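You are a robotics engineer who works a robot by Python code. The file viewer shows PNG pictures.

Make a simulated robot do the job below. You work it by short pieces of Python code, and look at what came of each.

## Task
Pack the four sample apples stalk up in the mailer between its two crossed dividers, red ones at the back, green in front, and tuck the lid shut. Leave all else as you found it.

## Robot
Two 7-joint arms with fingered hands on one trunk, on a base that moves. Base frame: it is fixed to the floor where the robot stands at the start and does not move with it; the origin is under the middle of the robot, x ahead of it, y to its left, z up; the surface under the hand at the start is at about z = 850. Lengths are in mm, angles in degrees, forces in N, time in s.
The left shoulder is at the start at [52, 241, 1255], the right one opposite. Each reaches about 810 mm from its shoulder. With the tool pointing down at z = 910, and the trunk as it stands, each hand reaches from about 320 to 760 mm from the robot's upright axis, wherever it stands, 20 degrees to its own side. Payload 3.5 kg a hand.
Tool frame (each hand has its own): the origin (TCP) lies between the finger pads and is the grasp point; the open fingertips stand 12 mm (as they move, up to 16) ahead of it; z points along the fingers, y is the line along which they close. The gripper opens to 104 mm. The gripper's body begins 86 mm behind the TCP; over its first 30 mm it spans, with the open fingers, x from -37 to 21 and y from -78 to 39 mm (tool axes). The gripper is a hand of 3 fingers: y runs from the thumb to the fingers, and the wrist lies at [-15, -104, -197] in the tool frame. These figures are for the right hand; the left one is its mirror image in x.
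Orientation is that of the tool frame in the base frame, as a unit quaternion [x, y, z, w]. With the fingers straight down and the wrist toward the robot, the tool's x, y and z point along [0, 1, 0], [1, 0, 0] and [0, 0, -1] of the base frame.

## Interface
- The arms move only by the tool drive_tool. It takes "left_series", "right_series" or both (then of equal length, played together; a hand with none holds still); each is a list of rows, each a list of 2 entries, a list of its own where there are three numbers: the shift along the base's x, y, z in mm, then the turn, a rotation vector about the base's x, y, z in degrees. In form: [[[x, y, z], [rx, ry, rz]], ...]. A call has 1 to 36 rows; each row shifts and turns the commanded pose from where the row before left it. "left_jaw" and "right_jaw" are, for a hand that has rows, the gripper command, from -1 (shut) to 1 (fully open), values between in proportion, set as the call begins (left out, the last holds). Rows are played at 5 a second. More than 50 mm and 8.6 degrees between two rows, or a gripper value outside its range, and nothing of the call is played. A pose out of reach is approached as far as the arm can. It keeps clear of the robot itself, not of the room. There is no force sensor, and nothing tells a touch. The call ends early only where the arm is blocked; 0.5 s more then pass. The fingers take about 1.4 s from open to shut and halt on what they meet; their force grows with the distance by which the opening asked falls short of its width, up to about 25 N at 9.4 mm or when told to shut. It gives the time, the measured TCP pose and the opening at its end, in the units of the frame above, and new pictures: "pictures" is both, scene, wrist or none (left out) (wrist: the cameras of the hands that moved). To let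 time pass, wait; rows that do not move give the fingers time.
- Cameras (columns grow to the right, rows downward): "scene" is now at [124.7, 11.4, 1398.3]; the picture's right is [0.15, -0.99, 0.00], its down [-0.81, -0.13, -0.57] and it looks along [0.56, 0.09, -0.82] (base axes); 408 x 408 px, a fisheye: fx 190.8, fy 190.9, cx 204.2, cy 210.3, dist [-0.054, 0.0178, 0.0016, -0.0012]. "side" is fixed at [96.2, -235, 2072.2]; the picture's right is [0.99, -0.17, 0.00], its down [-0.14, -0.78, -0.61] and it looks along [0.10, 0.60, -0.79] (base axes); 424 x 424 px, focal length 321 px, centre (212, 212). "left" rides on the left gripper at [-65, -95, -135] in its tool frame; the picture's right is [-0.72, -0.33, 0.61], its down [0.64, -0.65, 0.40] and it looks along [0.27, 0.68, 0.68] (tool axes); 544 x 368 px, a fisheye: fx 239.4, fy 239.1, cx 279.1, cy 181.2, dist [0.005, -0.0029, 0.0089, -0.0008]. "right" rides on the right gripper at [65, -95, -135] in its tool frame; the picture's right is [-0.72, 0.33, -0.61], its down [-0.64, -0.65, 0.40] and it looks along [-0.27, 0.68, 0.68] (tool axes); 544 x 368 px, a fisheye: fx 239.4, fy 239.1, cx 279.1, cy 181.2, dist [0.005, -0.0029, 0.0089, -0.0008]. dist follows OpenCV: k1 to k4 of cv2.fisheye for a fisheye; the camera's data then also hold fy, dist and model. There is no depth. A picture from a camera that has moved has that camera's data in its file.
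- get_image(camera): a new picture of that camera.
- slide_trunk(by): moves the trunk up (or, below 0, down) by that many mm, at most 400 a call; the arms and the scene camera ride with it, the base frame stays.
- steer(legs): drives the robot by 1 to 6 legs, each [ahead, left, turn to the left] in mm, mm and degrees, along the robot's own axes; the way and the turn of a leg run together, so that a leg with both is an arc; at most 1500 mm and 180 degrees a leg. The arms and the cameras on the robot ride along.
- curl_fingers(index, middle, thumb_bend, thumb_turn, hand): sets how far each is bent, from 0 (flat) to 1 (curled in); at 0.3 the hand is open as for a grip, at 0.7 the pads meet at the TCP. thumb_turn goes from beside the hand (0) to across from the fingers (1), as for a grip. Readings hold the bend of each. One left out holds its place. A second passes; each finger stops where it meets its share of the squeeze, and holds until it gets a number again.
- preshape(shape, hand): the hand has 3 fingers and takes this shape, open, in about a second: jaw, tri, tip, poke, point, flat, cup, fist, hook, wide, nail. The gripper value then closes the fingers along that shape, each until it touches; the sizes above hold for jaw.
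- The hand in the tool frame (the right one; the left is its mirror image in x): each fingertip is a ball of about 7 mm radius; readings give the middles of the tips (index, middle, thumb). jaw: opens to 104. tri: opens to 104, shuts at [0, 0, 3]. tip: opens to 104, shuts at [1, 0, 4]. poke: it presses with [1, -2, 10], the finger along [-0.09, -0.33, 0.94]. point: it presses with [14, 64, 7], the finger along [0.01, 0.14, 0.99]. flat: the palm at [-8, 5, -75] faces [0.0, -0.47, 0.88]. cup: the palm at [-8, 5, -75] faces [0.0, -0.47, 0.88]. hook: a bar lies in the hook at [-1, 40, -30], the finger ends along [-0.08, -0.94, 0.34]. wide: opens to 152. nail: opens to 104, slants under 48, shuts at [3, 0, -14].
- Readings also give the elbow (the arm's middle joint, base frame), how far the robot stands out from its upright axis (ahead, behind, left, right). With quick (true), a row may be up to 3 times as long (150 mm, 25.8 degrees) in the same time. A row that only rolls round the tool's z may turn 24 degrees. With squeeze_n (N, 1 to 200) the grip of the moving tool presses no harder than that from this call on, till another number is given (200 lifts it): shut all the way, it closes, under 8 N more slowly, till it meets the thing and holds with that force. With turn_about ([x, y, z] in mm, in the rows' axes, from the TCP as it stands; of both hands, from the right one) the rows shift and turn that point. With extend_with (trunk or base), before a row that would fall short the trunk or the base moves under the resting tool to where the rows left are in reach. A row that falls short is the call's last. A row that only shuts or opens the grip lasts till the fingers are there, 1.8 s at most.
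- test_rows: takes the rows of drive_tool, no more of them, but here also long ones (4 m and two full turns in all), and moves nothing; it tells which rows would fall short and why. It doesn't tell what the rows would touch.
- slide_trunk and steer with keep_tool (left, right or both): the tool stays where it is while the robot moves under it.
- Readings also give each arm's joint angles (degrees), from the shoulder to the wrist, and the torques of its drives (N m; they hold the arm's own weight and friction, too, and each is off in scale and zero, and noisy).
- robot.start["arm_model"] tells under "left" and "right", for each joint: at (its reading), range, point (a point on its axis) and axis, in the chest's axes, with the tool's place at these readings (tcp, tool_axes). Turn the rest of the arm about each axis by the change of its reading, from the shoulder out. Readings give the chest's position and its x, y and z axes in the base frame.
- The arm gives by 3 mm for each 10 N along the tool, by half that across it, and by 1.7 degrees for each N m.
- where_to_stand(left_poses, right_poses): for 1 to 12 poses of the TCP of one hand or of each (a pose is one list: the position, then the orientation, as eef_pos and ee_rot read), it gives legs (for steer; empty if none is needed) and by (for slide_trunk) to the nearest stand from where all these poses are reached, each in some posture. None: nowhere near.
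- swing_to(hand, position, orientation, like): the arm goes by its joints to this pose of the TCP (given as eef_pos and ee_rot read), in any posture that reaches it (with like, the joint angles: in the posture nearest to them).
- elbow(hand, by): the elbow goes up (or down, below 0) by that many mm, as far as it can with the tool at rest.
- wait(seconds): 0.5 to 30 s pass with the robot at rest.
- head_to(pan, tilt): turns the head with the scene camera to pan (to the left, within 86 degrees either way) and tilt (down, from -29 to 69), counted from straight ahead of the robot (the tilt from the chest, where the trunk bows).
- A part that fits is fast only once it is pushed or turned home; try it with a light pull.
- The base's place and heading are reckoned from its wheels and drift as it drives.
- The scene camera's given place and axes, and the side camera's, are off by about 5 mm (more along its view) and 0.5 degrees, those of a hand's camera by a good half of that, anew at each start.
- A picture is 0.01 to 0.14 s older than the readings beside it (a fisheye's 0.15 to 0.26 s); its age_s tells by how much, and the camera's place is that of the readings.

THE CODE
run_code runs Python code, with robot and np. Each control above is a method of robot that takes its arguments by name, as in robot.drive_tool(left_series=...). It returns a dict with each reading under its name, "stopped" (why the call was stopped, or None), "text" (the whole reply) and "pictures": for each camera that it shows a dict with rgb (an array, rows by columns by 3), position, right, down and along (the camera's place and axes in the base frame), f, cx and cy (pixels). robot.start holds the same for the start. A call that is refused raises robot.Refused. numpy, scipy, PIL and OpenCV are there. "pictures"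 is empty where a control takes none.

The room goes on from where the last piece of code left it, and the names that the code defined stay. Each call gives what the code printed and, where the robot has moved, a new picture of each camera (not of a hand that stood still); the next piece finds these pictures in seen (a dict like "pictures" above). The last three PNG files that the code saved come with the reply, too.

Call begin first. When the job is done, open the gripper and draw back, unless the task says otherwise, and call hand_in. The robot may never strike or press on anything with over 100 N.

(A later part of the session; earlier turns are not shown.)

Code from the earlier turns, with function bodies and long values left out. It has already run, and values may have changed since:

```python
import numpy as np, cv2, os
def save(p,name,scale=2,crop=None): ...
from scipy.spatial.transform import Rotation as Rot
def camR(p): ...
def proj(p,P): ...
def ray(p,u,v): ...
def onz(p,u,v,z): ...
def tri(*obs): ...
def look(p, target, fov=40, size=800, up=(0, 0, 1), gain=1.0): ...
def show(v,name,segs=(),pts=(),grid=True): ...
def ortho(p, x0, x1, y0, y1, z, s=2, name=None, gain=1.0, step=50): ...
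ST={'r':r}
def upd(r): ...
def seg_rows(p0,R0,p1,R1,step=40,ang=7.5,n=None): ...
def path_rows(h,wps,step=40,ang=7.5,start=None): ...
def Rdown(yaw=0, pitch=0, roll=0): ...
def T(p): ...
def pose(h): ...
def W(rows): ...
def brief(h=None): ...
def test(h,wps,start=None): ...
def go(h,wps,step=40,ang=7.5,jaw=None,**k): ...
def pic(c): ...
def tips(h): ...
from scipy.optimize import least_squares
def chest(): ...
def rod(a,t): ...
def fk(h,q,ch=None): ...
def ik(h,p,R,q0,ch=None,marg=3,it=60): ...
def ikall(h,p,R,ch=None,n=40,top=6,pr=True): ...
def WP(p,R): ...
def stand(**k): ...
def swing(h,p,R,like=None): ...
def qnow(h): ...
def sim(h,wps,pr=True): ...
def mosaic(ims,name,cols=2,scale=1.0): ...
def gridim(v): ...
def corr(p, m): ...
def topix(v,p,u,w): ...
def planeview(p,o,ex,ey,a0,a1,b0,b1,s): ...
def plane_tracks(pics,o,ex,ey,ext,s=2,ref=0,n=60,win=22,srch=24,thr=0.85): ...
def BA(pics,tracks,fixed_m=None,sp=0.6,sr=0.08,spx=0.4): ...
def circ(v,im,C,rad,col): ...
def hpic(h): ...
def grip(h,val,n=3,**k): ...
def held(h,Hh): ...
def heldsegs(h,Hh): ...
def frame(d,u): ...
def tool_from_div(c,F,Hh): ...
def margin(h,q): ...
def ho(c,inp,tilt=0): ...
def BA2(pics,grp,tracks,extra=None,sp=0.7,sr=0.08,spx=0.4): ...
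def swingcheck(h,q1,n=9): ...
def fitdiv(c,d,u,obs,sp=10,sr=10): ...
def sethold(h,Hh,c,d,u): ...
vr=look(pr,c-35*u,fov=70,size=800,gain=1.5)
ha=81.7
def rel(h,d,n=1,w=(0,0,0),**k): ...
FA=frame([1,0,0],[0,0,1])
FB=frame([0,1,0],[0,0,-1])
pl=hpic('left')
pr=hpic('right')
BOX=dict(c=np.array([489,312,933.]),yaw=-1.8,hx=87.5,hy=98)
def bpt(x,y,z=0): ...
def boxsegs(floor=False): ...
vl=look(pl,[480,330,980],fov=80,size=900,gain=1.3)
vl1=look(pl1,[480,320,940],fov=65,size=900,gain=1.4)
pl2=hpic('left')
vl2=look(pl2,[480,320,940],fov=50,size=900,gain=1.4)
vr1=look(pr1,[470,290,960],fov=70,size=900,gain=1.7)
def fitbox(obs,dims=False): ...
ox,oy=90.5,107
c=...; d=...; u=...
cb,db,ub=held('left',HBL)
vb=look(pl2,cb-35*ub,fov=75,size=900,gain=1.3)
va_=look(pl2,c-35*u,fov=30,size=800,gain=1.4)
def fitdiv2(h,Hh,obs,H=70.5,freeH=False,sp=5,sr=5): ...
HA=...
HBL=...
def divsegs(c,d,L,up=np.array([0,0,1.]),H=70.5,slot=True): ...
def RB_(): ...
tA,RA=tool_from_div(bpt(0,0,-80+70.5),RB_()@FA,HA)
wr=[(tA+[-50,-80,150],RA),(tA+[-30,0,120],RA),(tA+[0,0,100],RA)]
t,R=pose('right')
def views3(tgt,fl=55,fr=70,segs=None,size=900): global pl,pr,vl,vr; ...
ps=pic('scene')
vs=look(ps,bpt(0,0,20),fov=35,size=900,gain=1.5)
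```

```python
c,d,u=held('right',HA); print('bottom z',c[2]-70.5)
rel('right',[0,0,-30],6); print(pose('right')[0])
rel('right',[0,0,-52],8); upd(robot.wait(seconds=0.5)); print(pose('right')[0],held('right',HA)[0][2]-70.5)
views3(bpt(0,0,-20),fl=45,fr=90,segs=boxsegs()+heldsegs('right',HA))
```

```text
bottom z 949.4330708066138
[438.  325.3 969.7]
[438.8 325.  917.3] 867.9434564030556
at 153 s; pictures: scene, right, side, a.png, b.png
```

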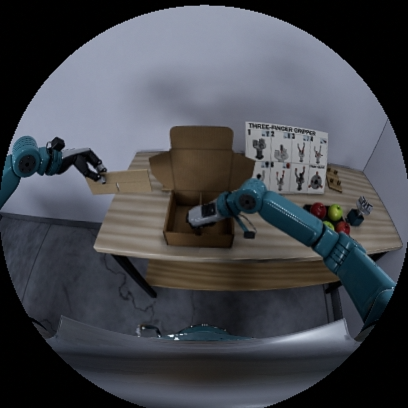

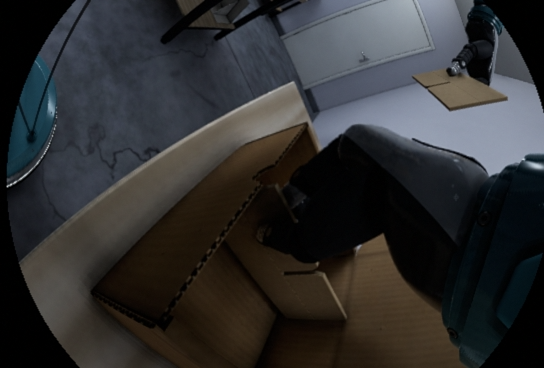

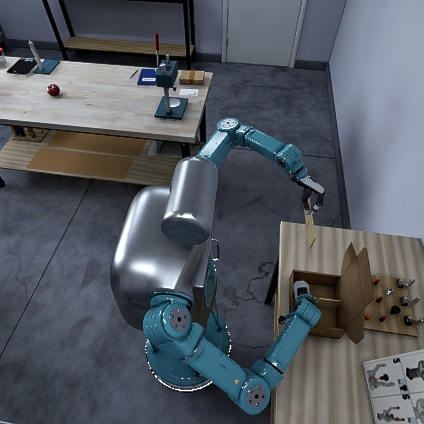

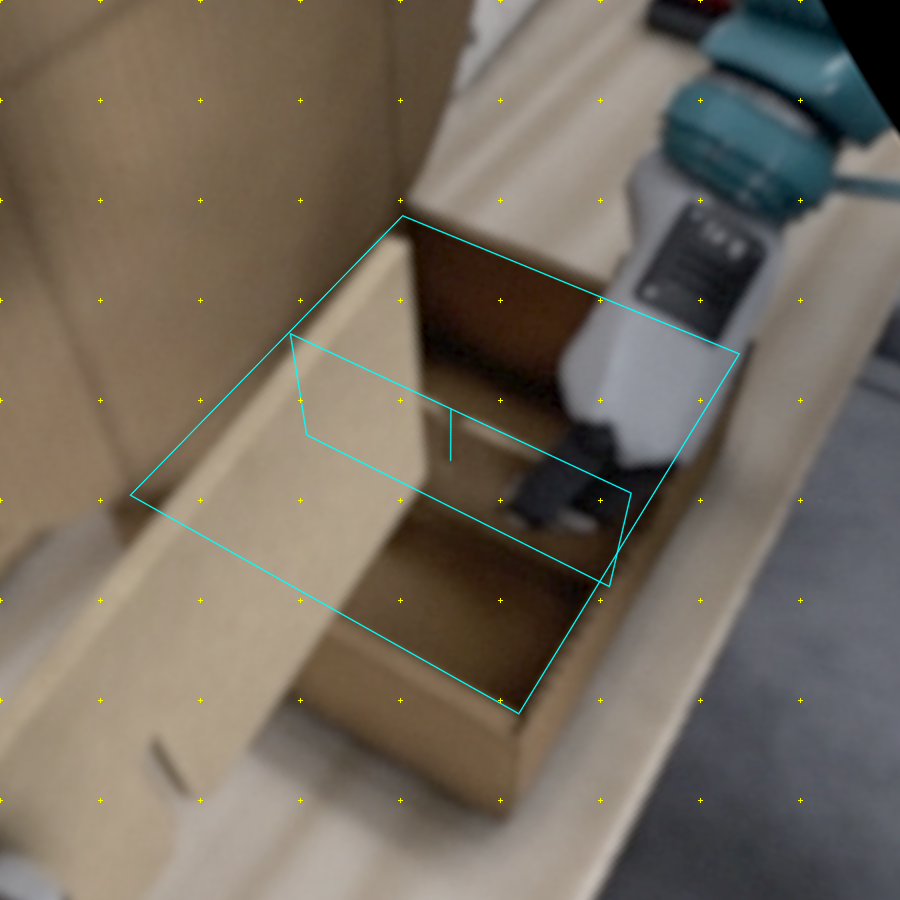

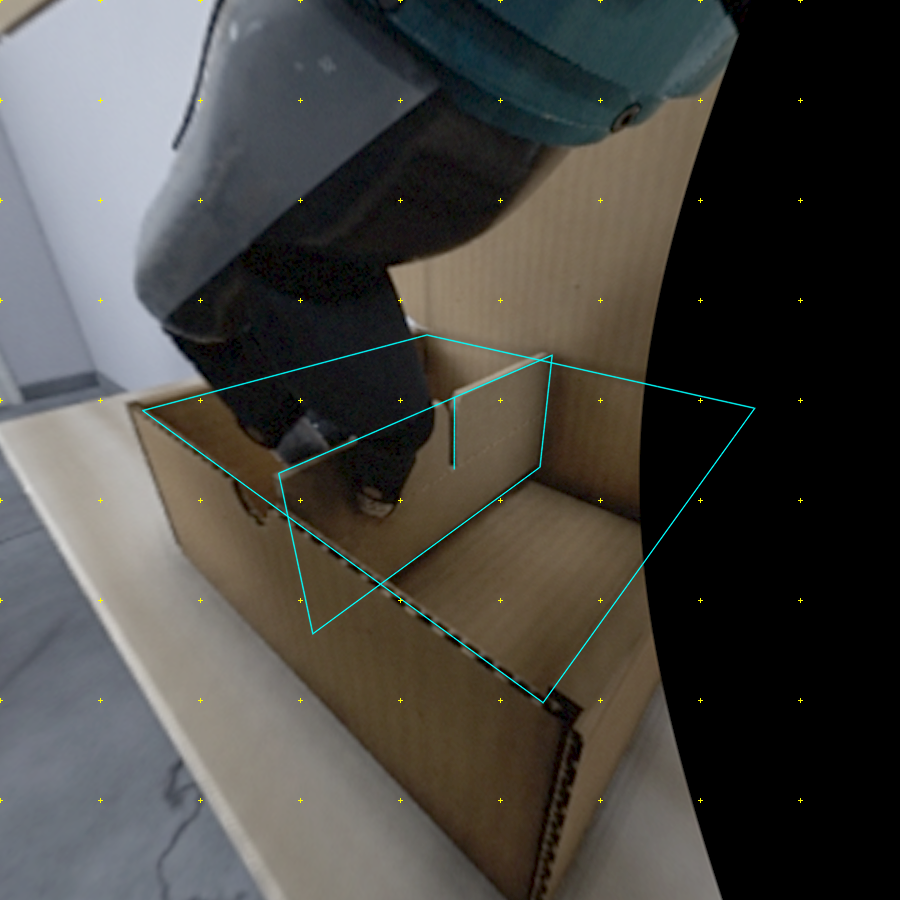

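```python
def force(h,tau0):
    q=qnow(h); pp,RR,pts,axs=fk(h,q); J=np.vstack([np.cross(axs,(pp-pts)/1000).T]); dt=np.array(ST['r'][h+'_joint torques'])-tau0
    return -np.linalg.lstsq(J.T,dt,rcond=None)[0]
def tau(h): return np.array(ST['r'][h+'_joint torques'],float)
rel('right',[1.5,-0.5,-5],2); upd(robot.wait(seconds=0.5)); z0=pose('right')[0][2]; t0_=tau('right'); print(z0)
for i in range(5):
    rel('right',[0,0,-2],1); upd(robot.wait(seconds=0.5)); print(z0-2*(i+1),pose('right')[0],fk('right',qnow('right'))[0],force('right',t0_))
    if pose('right')[0][2]-(z0-2*(i+1))>2.5: break
views3(bpt(0,0,-20),fl=45,fr=90,segs=boxsegs()+heldsegs('right',HA))
```

```text
911.4
909.4 [438.5 324.1 910. ] [439.4 323.  910.4] [ 0.6  0.2 -0.7]
907.4 [441.5 324.3 908.2] [440.4 323.5 908.6] [ 0.9 -0.  -1. ]
905.4 [439.7 324.2 905.5] [440.3 323.1 905.9] [ 0.7  0.1 -0.7]
903.4 [440.5 323.2 904.4] [439.1 323.7 904.6] [ 0.5  0.3 -0.8]
901.4 [441.6 322.8 903.2] [440.8 322.9 903.1] [0.8 0.  1.5]
at 160 s; pictures: scene, right, side, a.png, b.png
```

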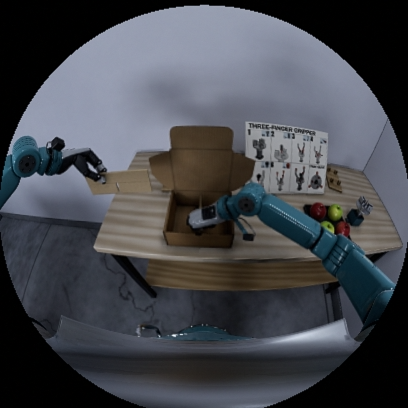

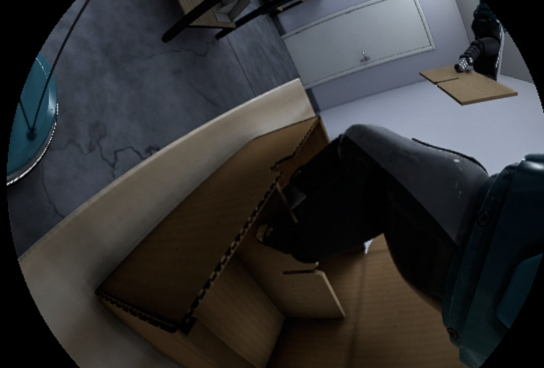

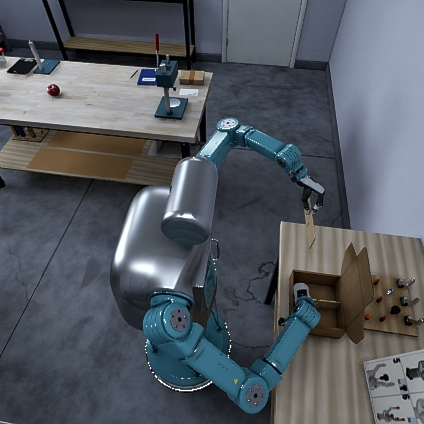

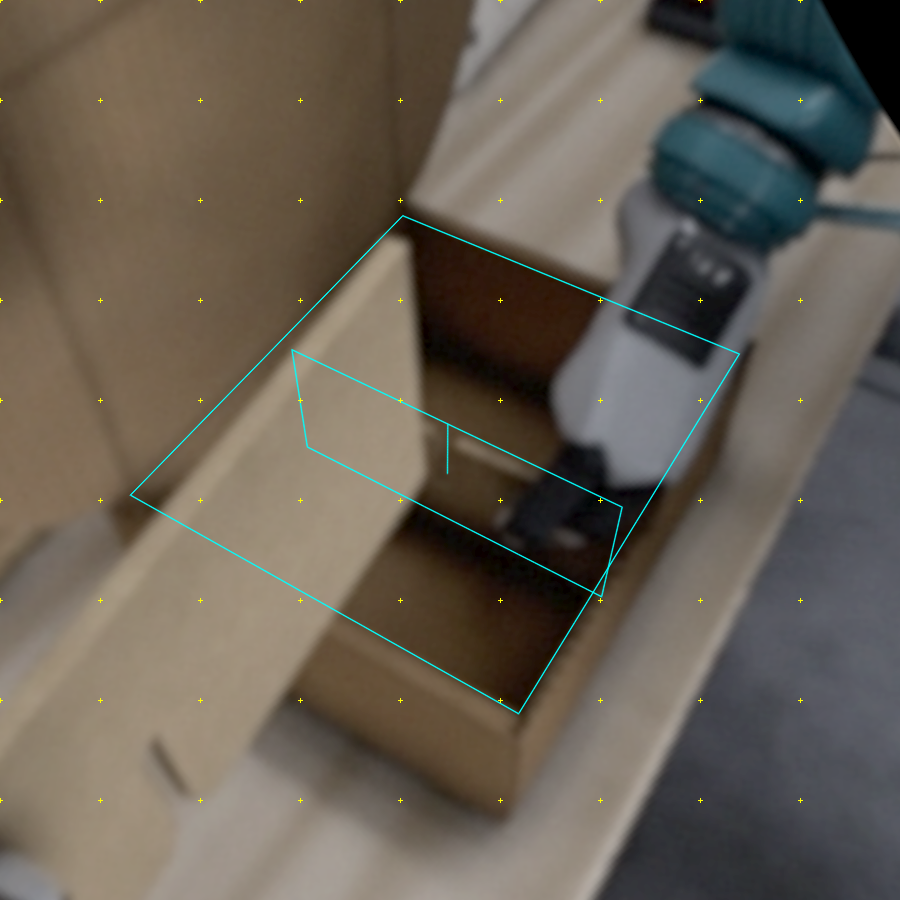

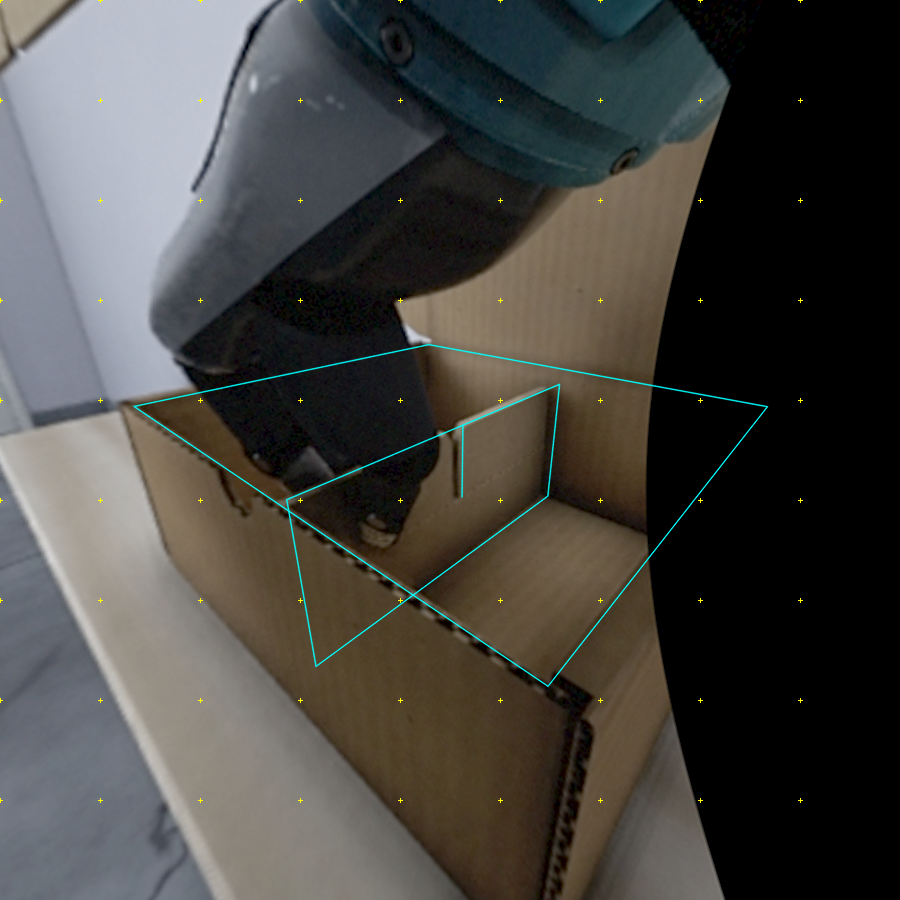

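```python
cA,dA,uA=held('right',HA); cA=cA+[-1,2,0]; print(cA,cA-bpt(0,0))
tB,RB=tool_from_div(np.array([cA[0],cA[1],cA[2]-70.5]),RB_()@FB,HBL); print(tB,RB.as_matrix().round(2).tolist())
wl=[(tB+[5,150,150],RB),(tB+[3,0,140],RB,15),(tB+[0,0,105],RB,10)]
sim('left',wl+[(tB,RB)]); t=test('left',wl+[(tB,RB)])
go('left',wl,step=25); upd(robot.wait(seconds=0.5)); brief()
views3(bpt(0,0,20),fl=65,fr=80,segs=boxsegs()+heldsegs('right',HA)+heldsegs('left',HBL))
ps=pic('scene'); vs=look(ps,bpt(0,0,50),fov=40,size=900,gain=1.5); show(vs,'c.png')
```

```text
[488.6 317.6 924.4] [ 2.5 -1.9 -8.3]
[494.  355.4 908.7] [[-0.09, 1.0, 0.01], [0.85, 0.08, -0.51], [-0.51, -0.04, -0.86]]
  q [79, 60, -76, 108, 68, -50, 68] e 0.0 elb [ 181.4  794.9 1215.8] wrist [ 392.3  611.  1224.5]
  q [79, 37, -78, 107, 49, -61, 90] e 0.0 elb [ 260.1  707.9 1193.6] wrist [ 390.3  461.1 1214.4]
  q [75, 37, -80, 106, 45, -58, 92] e 0.0 elb [ 255.   707.7 1176.1] wrist [ 387.3  461.1 1179.4]
  q [65, 34, -84, 97, 32, -47, 94] e 0.0 elb [ 241.1  694.1 1125.7] wrist [ 387.3  461.1 1074.4]
every row is in reach
left fingertips at the last pose, as now bent (base frame): [[575.0, 186.0, 910.0], [582.0, 202.0, 901.0], [564.0, 195.0, 907.0]]
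err [-1.5 -1.7  0. ]
left [ 492.6  353.7 1013.7] y [0.996, 0.08, -0.041] z [0.007, -0.518, -0.855] w 0.1 q [77.2, 37.5, -81.6, 107.2, 45.0, -57.1, 93.1] elb [ 252.7  706.8 1179.3]
right [441.3 322.6 903.1] y [-0.128, 0.987, 0.095] z [0.338, 0.134, -0.932] w 0.3 q [52.3, 23.1, -63.3, 92.2, 67.0, -52.3, -50.7] elb [ 234.7  -27.  1067.4]
t 164.4 base [-39.7 306.3] 0.0 chest [  -7.   306.9 1256.2]
at 164 s; pictures: scene, left, side, a.png, b.png, c.png
```

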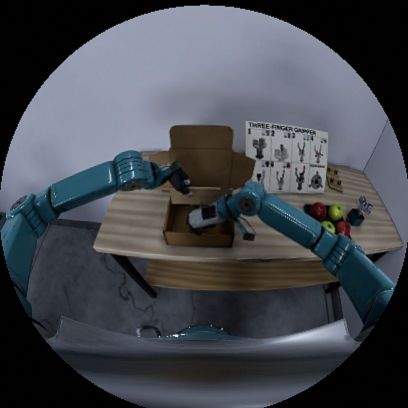

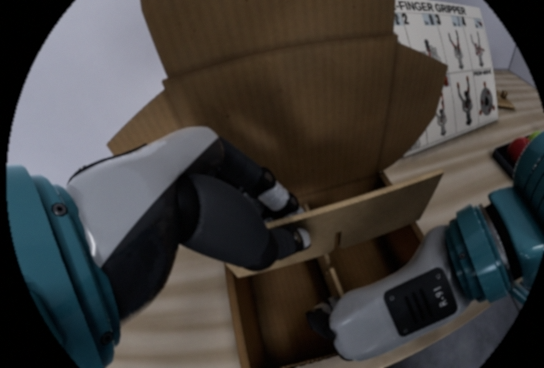

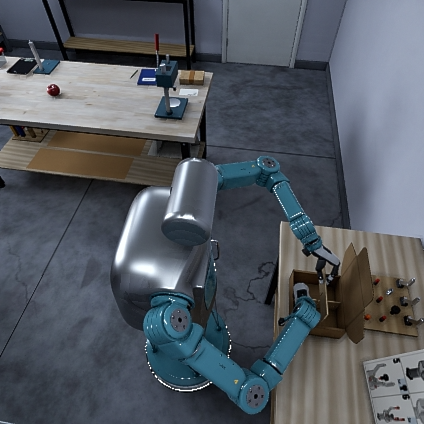

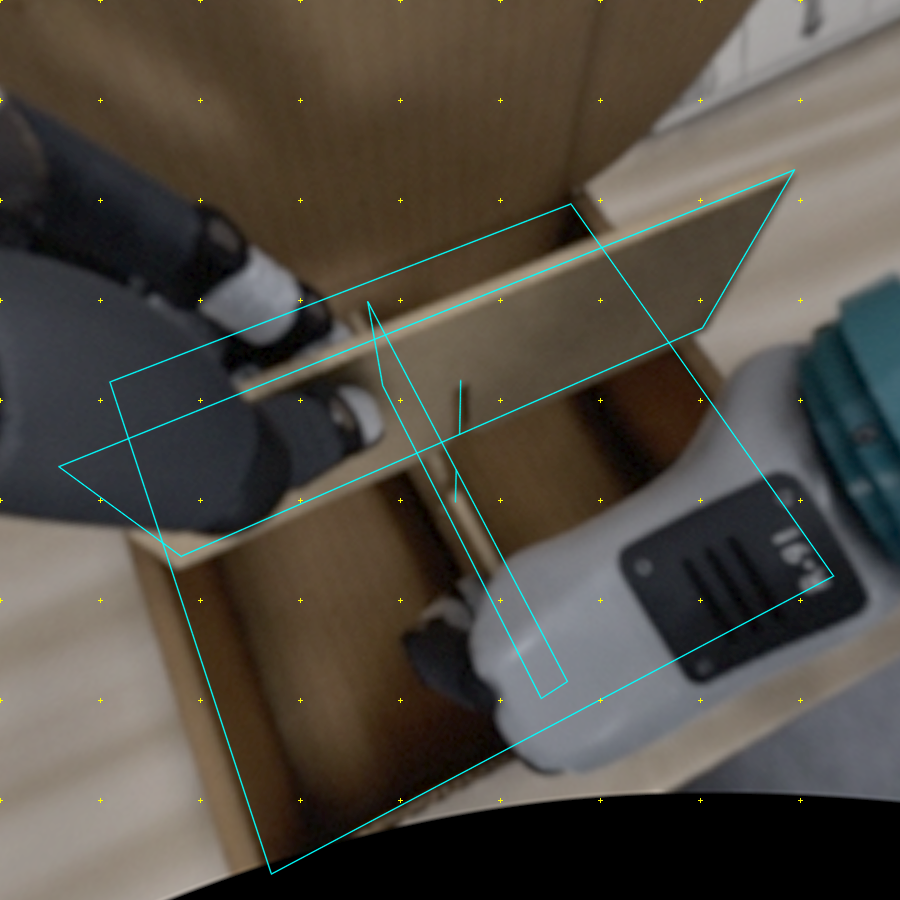

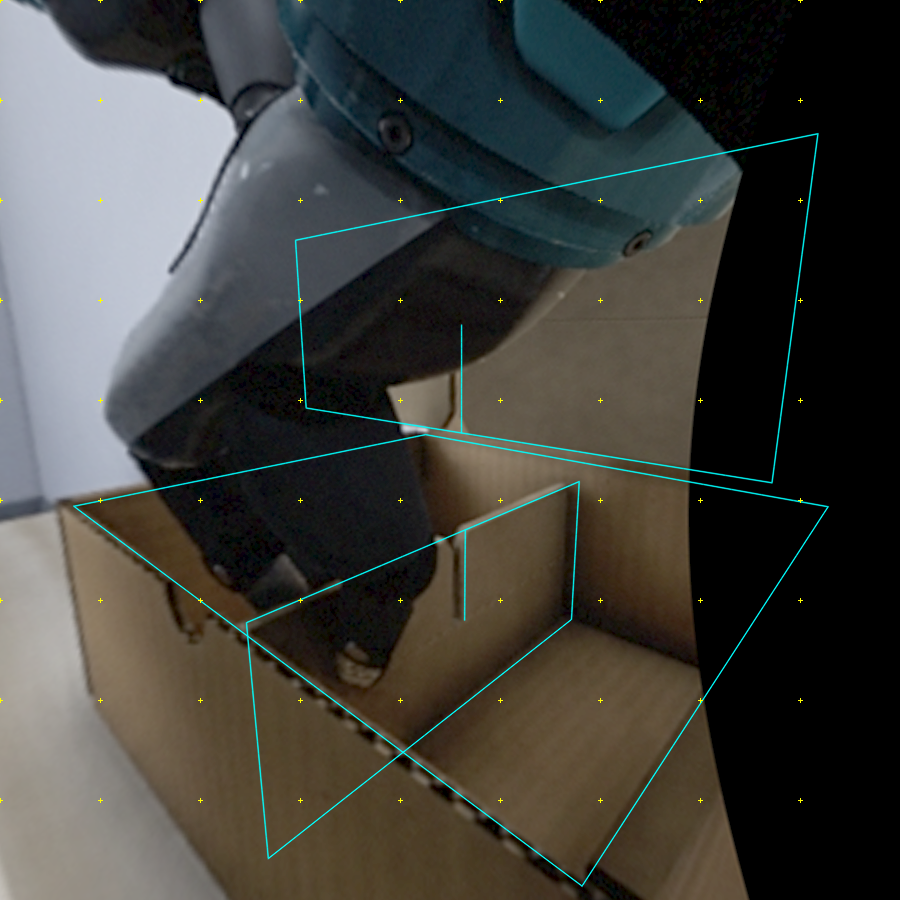

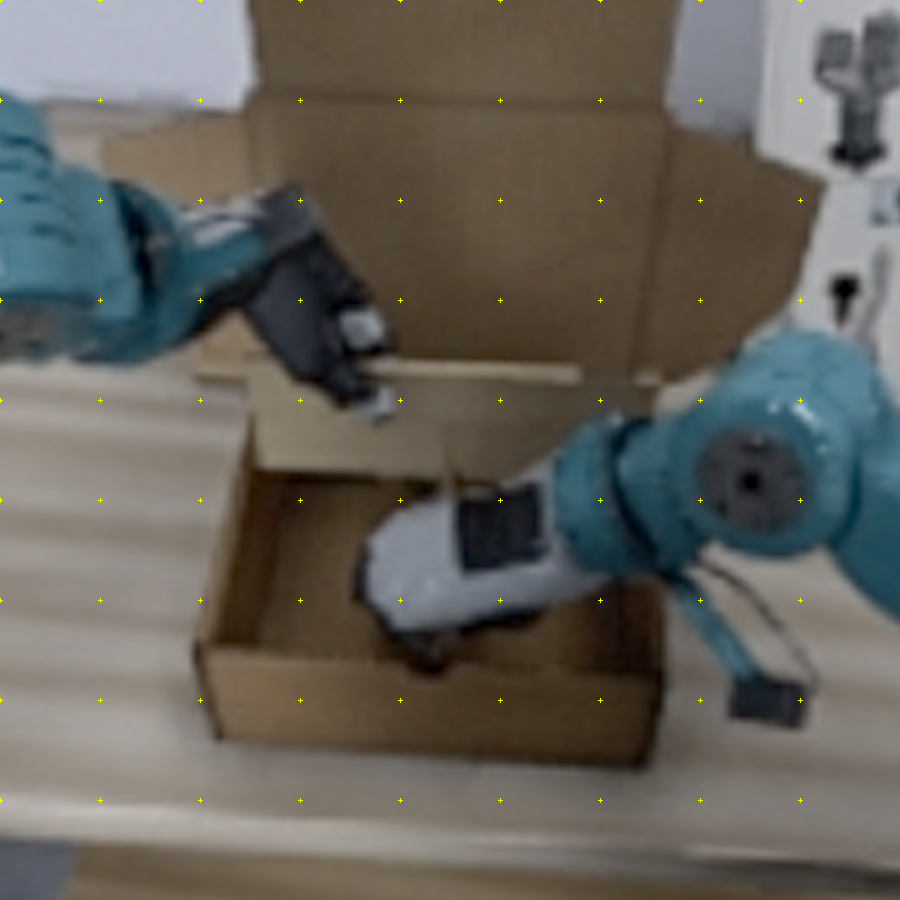

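```python
def zoom2(tgt,fl=22,fr=32,segs=()):
    global pl,pr,vl,vr
    pl=hpic('left'); pr=hpic('right')
    vl=look(pl,tgt,fov=fl,size=800,gain=1.7); vr=look(pr,tgt,fov=fr,size=800,gain=2.0)
    show(vl,'a.png',segs=segs); show(vr,'b.png',segs=segs)
zoom2(cA+[0,0,15],fl=28,fr=40)
```

```text
at 164 s; pictures: a.png, b.png
```

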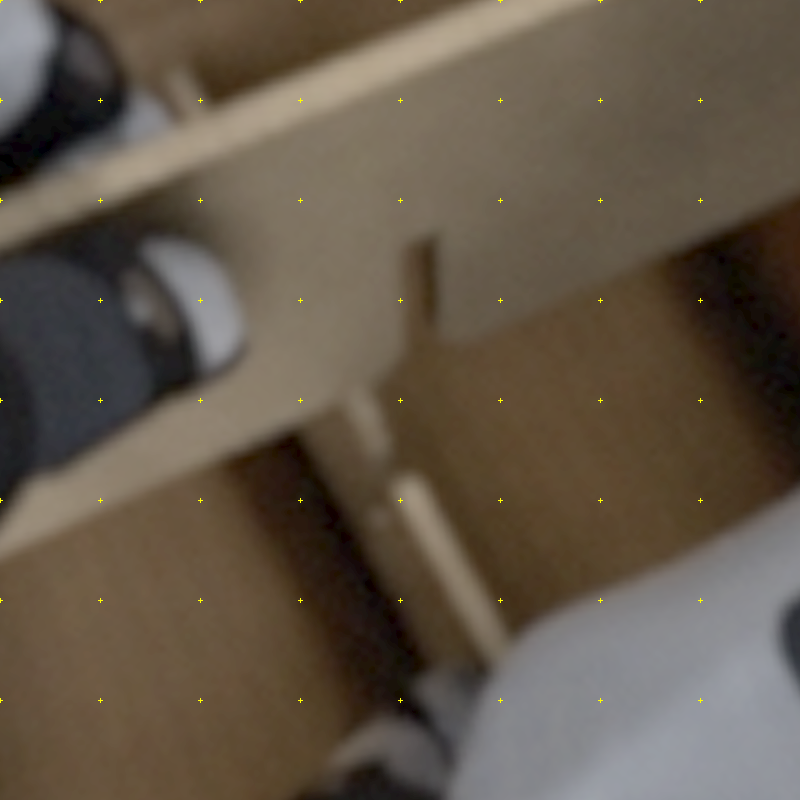

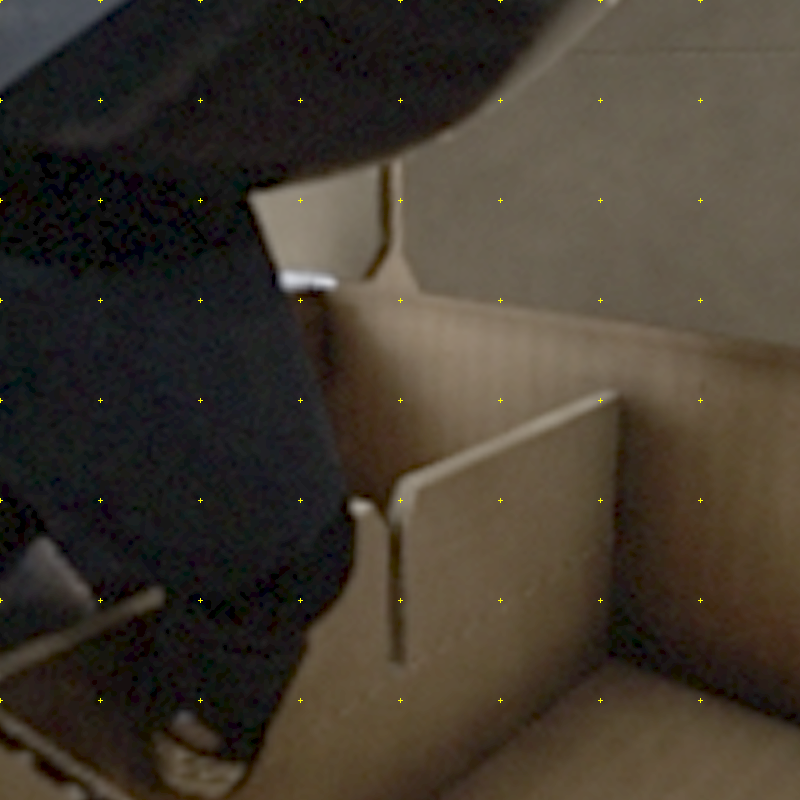

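```python
mA,e=tri((vl,391,454),(vr,385,494)); print('A mouth',mA,e,'box frame',RB_().T@(mA-BOX['c']))
fA,e=tri((vl,178,70),(vr,611,393)); print('A far',fA,e,RB_().T@(fA-BOX['c']),np.linalg.norm(fA-mA))
mB,e=tri((vl,420,362),(vr,390,287)); mB=mB+[2,0,0]; print('B mouth',mB,e,held('left',HBL)[0],RB_().T@(mB-BOX['c']))
print('mouth widths',np.linalg.norm(tri((vl,385,378),(vr,360,281))[0]-tri((vl,455,346),(vr,420,293))[0]))
print(np.round(frame(*held('left',HBL)[1:]),3).tolist(),np.round(frame(*held('right',HA)[1:]),3).tolist())
```

```text
A mouth [487.4 319.9 922.1] [0.1, 0.1] box frame [  1.3   0.4 -10.6]
A far [569.5 319.1 922.1] [0.7, 0.7] [ 83.4   3.  -10.6] 82.13770998806389
B mouth [486.8 316.5 959.6] [0.1, 0.1] [487.2 315.6 959.1] [ 0.8 -3.  26.8]
mouth widths 11.519141475826881
[[0.042, 0.999, 0.001], [0.999, -0.042, -0.005], [-0.005, 0.001, -1.0]] [[0.999, 0.038, -0.001], [-0.038, 0.999, -0.002], [0.001, 0.002, 1.0]]
at 164 s; pictures: none, as the robot has not moved
```

```python
rel('left',[0.6,3.4,-12],3); upd(robot.wait(seconds=0.5)); tl0=tau('left'); tr0=tau('right'); print(pose('left')[0])
for i in range(3):
    rel('left',[0,0,-15],4); upd(robot.wait(seconds=0.5)); print(pose('left')[0],force('left',tl0),force('right',tr0))
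    if np.linalg.norm(force('left',tl0))>5: break
zoom2(cA+[0,0,-10],fl=50,fr=45)
ps=pic('scene'); vs=look(ps,bpt(0,0,50),fov=40,size=900,gain=1.5); show(vs,'c.png')
```

```text
[ 493.6  357.6 1002.1]
[492.9 356.4 985.8] [ 1.5 -1.3 -1. ] [ 0.6  0.4 -0.6]
[492.7 357.1 973.4] [ 2.1 -1.4 -1. ] [ 1.1  0.6 -0.6]
[494.4 357.8 956.9] [ 1.5 -0.8 -0.6] [ 2.2  1.4 -1.5]
at 171 s; pictures: scene, left, side, a.png, b.png, c.png
```

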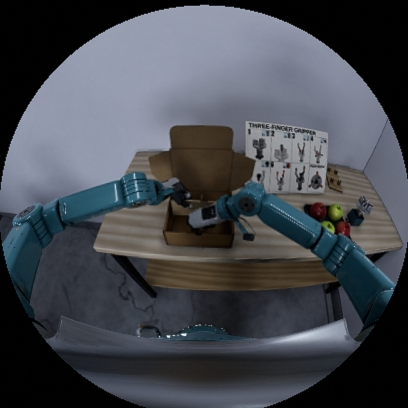

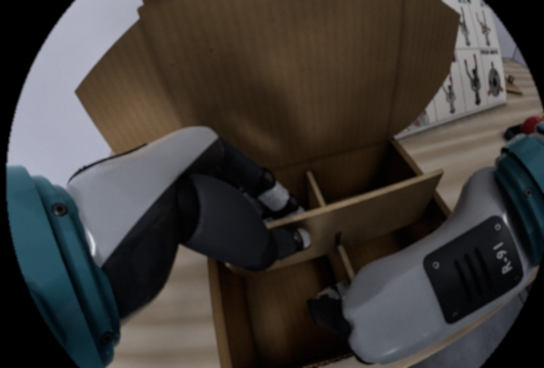

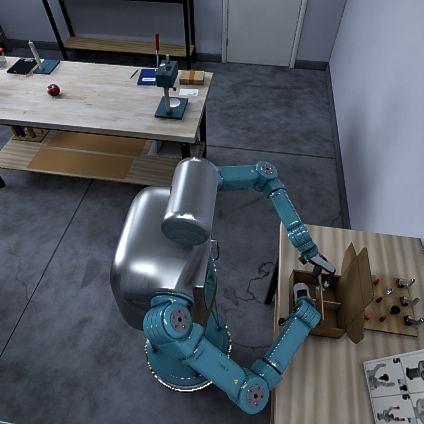

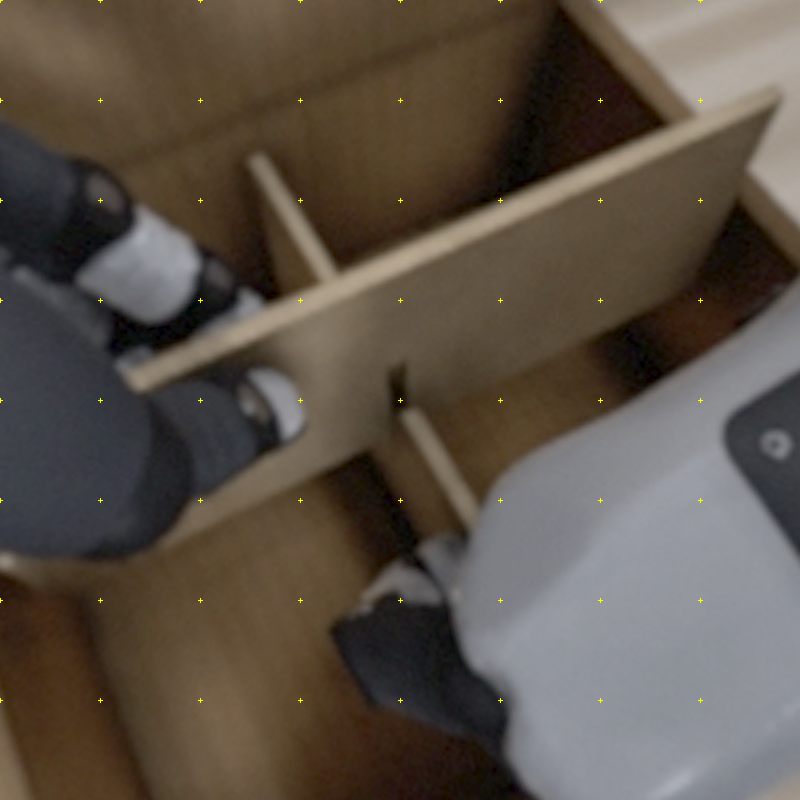

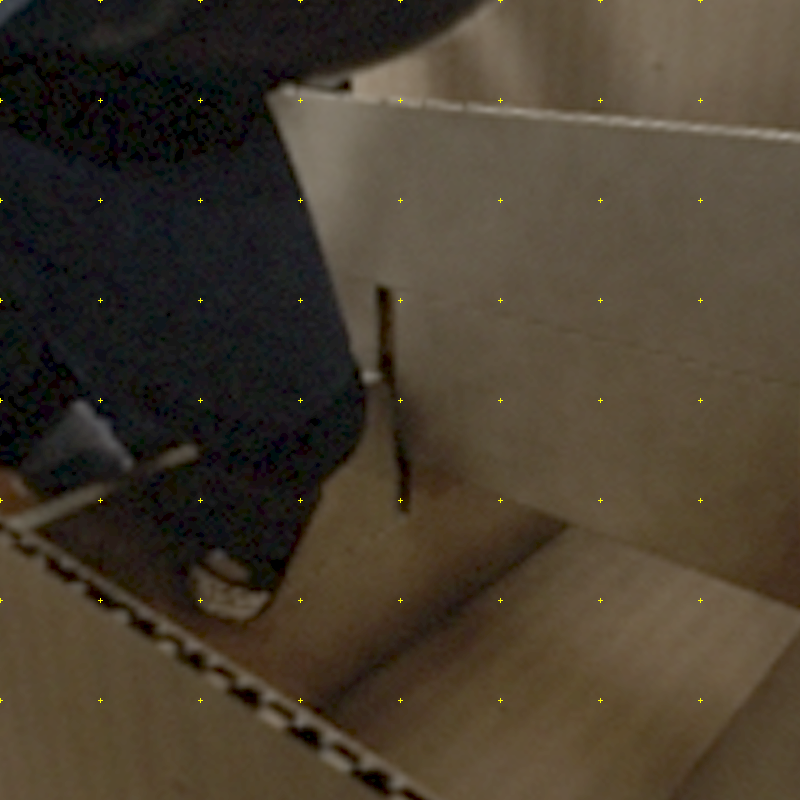

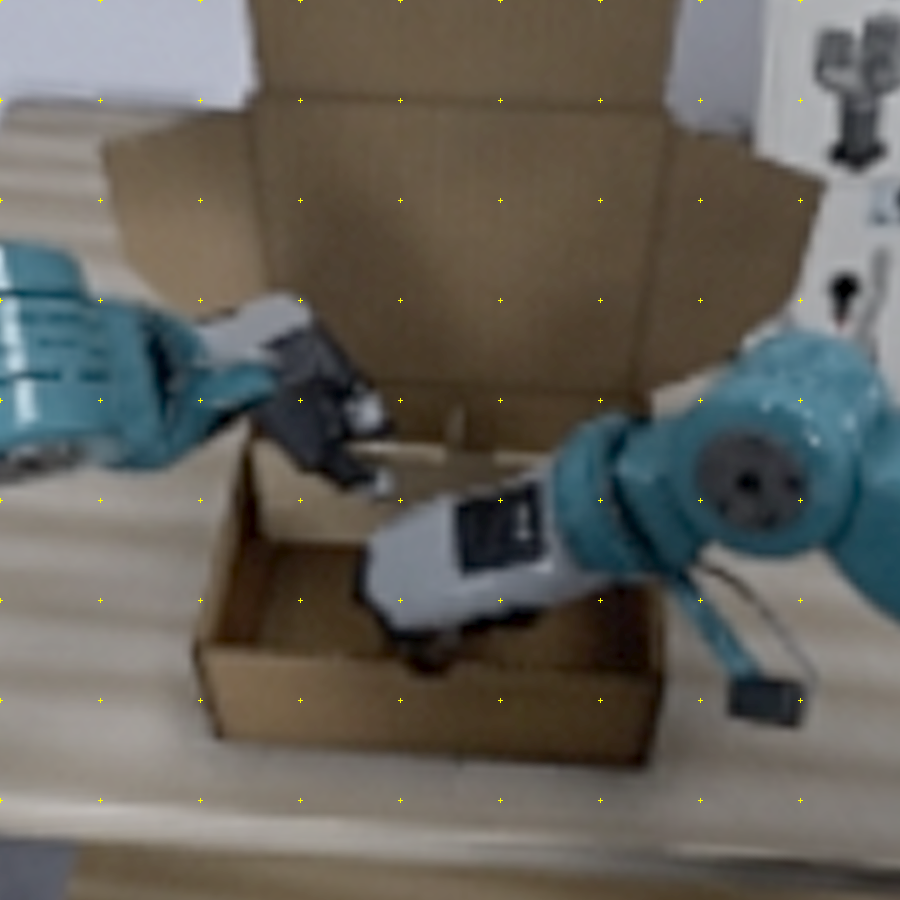

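```python
tl0=tau('left'); tr0=tau('right')
for i in range(10):
    rel('left',[0,0,-4],2); upd(robot.wait(seconds=0.5)); fl_=force('left',tl0); print(pose('left')[0],fl_,force('right',tr0))
    if np.linalg.norm(fl_)>6: break
zoom2(cA+[0,0,-10],fl=65,fr=55)
ps=pic('scene'); vs=look(ps,bpt(0,0,50),fov=40,size=900,gain=1.5); show(vs,'c.png')
```

```text
[492.4 356.3 952.5] [ 0.9 -1.1 -0.7] [ 0.4 -0.1 -0.1]
[492.3 357.1 947.1] [ 0.6 -0.4 -0.4] [-0.3 -0.5  0.3]
[493.4 357.4 944.5] [ 1.  -0.7 -0.3] [0.2 0.3 0.2]
[491.7 356.9 941.9] [ 1.5 -1.  -0.9] [-0.3 -0.8  1.1]
[493.5 357.3 936.3] [ 1.4 -1.2 -0.9] [-0.8 -0.9  0.4]
[492.5 356.5 931.8] [ 1.4 -1.1 -1. ] [-0.8 -0.5  1.4]
[493.5 357.1 927.3] [ 2.3 -1.5 -1.3] [-0.8 -1.   1.8]
[493.4 355.8 925.1] [ 2.1 -1.  -0.9] [-0.3 -0.6  1.4]
[493.2 356.3 920.7] [ 1.9 -1.4 -1.2] [-1.1 -0.8  1.2]
[493.8 356.9 916.1] [ 1.6 -1.  -1.1] [-0.3 -0.6  1.4]
at 183 s; pictures: scene, left, side, a.png, b.png, c.png
```

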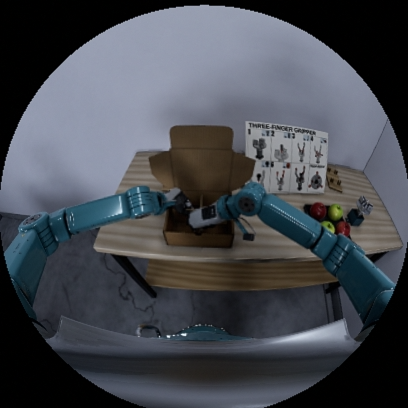

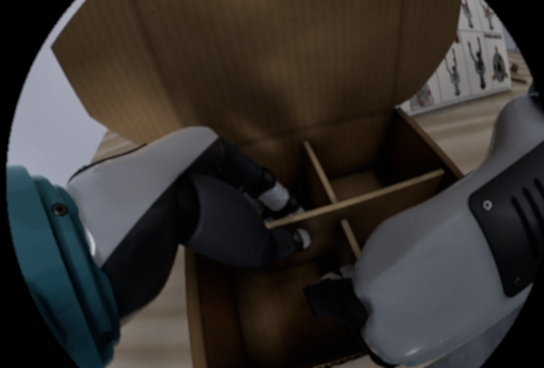

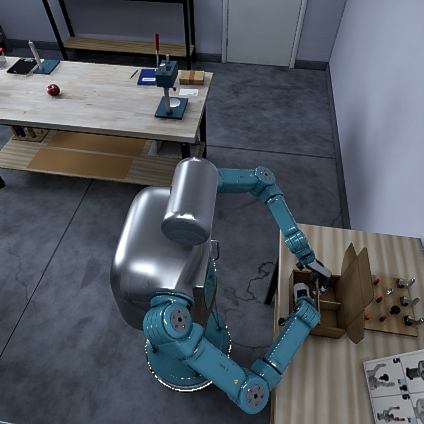

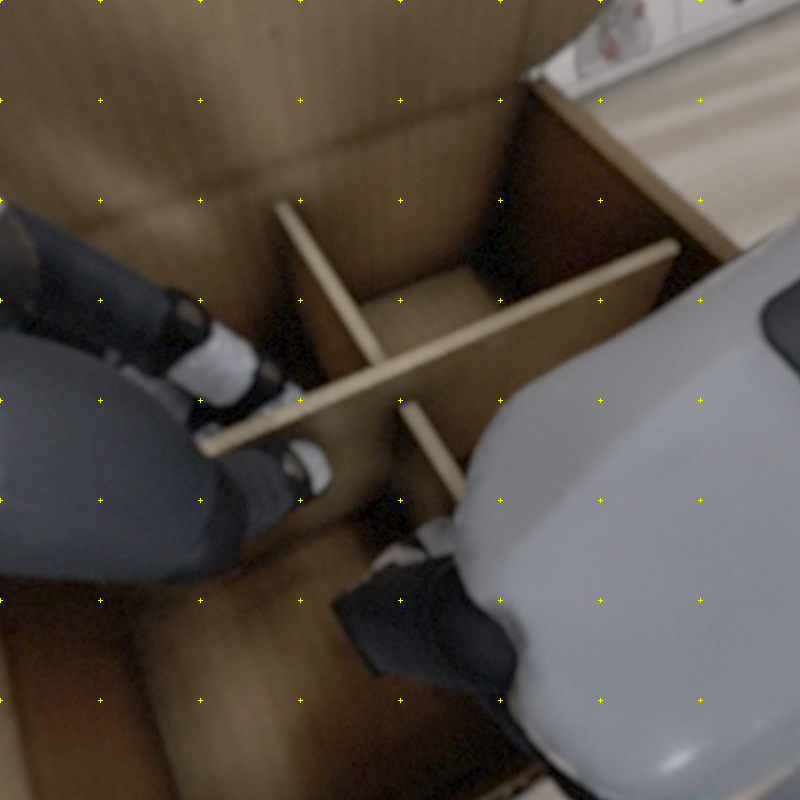

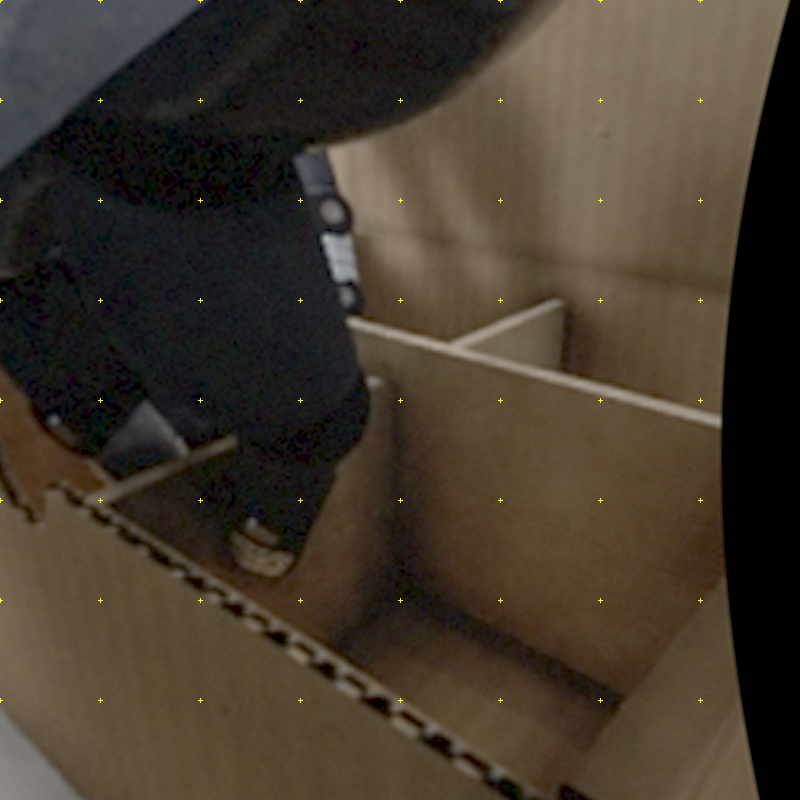

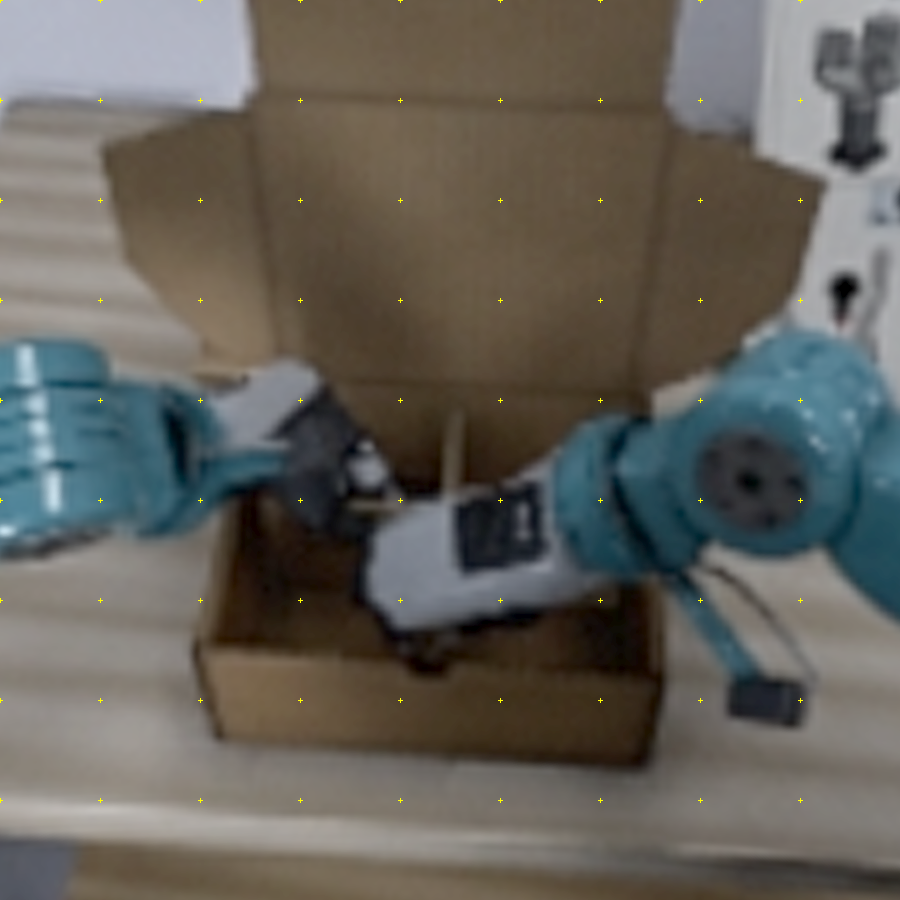

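```python
tl0=tau('left')
for i in range(7):
    rel('left',[0,0,-2],1); upd(robot.wait(seconds=0.5)); fl_=force('left',tl0); print(pose('left')[0],fl_)
    if fl_[2]>2.5: break
zoom2(cA+[0,0,-10],fl=65,fr=55)
```

```text
[492.5 357.9 914.3] [ 0.5 -0.5  0.4]
[492.7 356.6 911.6] [ 0.2 -0.3  0.6]
[493.8 356.6 910.3] [ 0.2 -0.4  0.3]
[493.5 357.5 908.4] [ 0.1 -0.3  0.4]
[492.7 356.6 907.3] [ 0.5 -2.2  2.5]
at 189 s; pictures: scene, left, side, a.png, b.png
```

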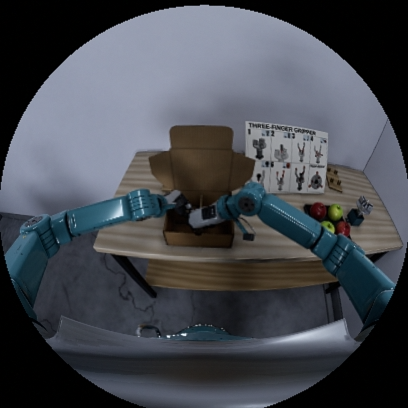

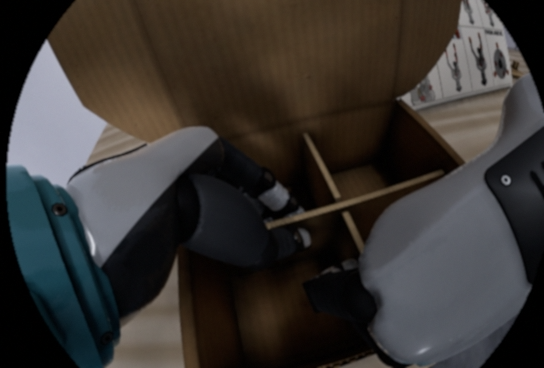

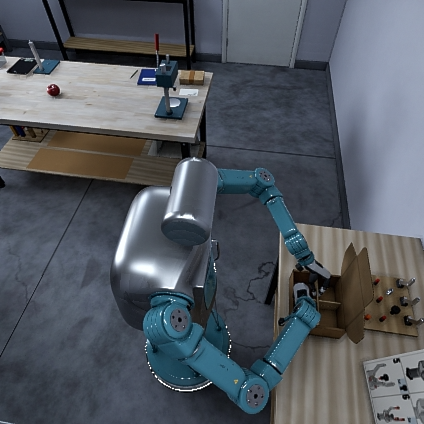

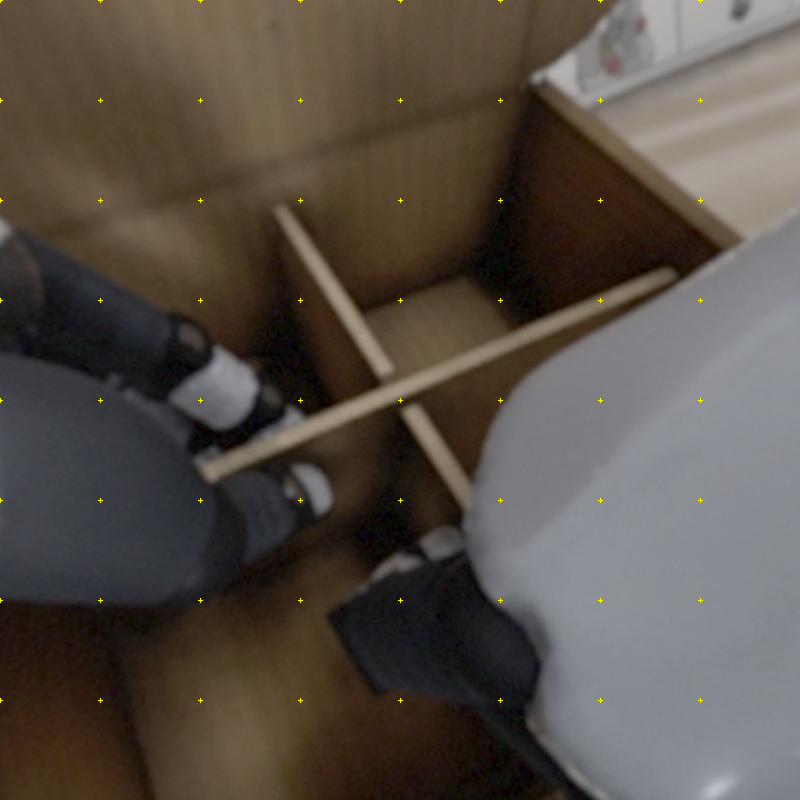

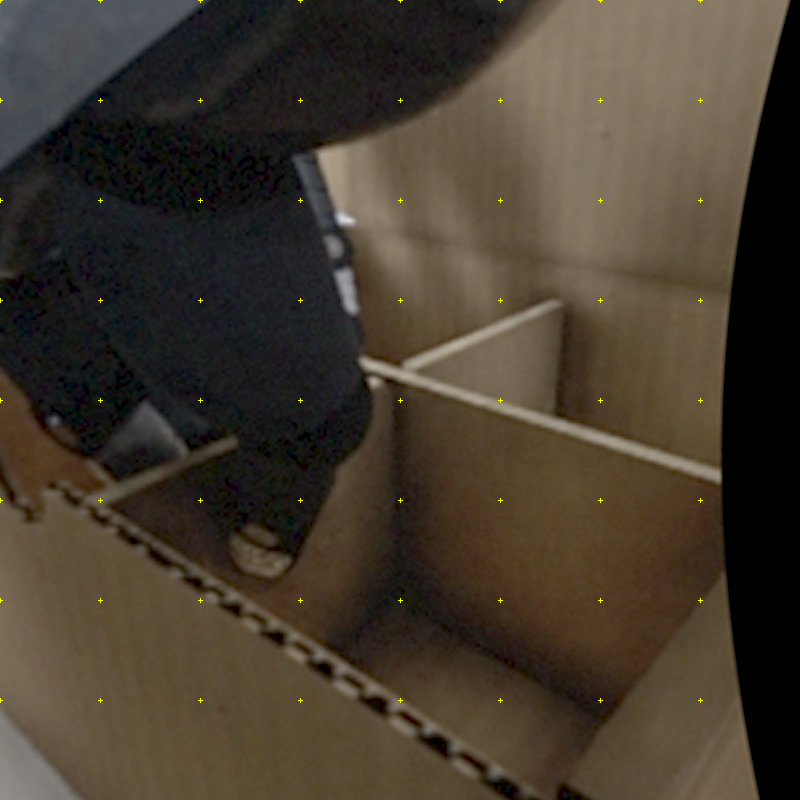

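```python
grip('left',-0.7); rel('left',[0,15,45],5); rel('left',[-30,60,90],4)
grip('right',-0.7); rel('right',[0,0,50],6); rel('right',[-30,-70,80],4); upd(robot.wait(seconds=0.5)); brief()
views3(bpt(0,0,-10),fl=55,fr=65,segs=boxsegs())
ortho(pl,380,600,200,440,922,s=4,gain=1.5,name='c.png',step=20)
```

```text
left [ 462.5  433.5 1041.4] y [0.996, 0.083, -0.042] z [0.007, -0.518, -0.855] w 16.1 q [78.9, 53.9, -80.1, 118.3, 52.6, -54.6, 87.7] elb [ 206.9  776.  1203.8]
right [ 407.2  253.6 1031.7] y [-0.128, 0.987, 0.095] z [0.339, 0.134, -0.931] w 15.6 q [60.3, 38.3, -55.4, 114.4, 77.3, -64.2, -39.7] elb [ 226.9 -101.1 1124.8]
t 198.1 base [-39.7 306.3] 0.0 chest [  -8.  307. 1256.]
at 198 s; pictures: scene, right, left, side, a.png, b.png, c.png
```

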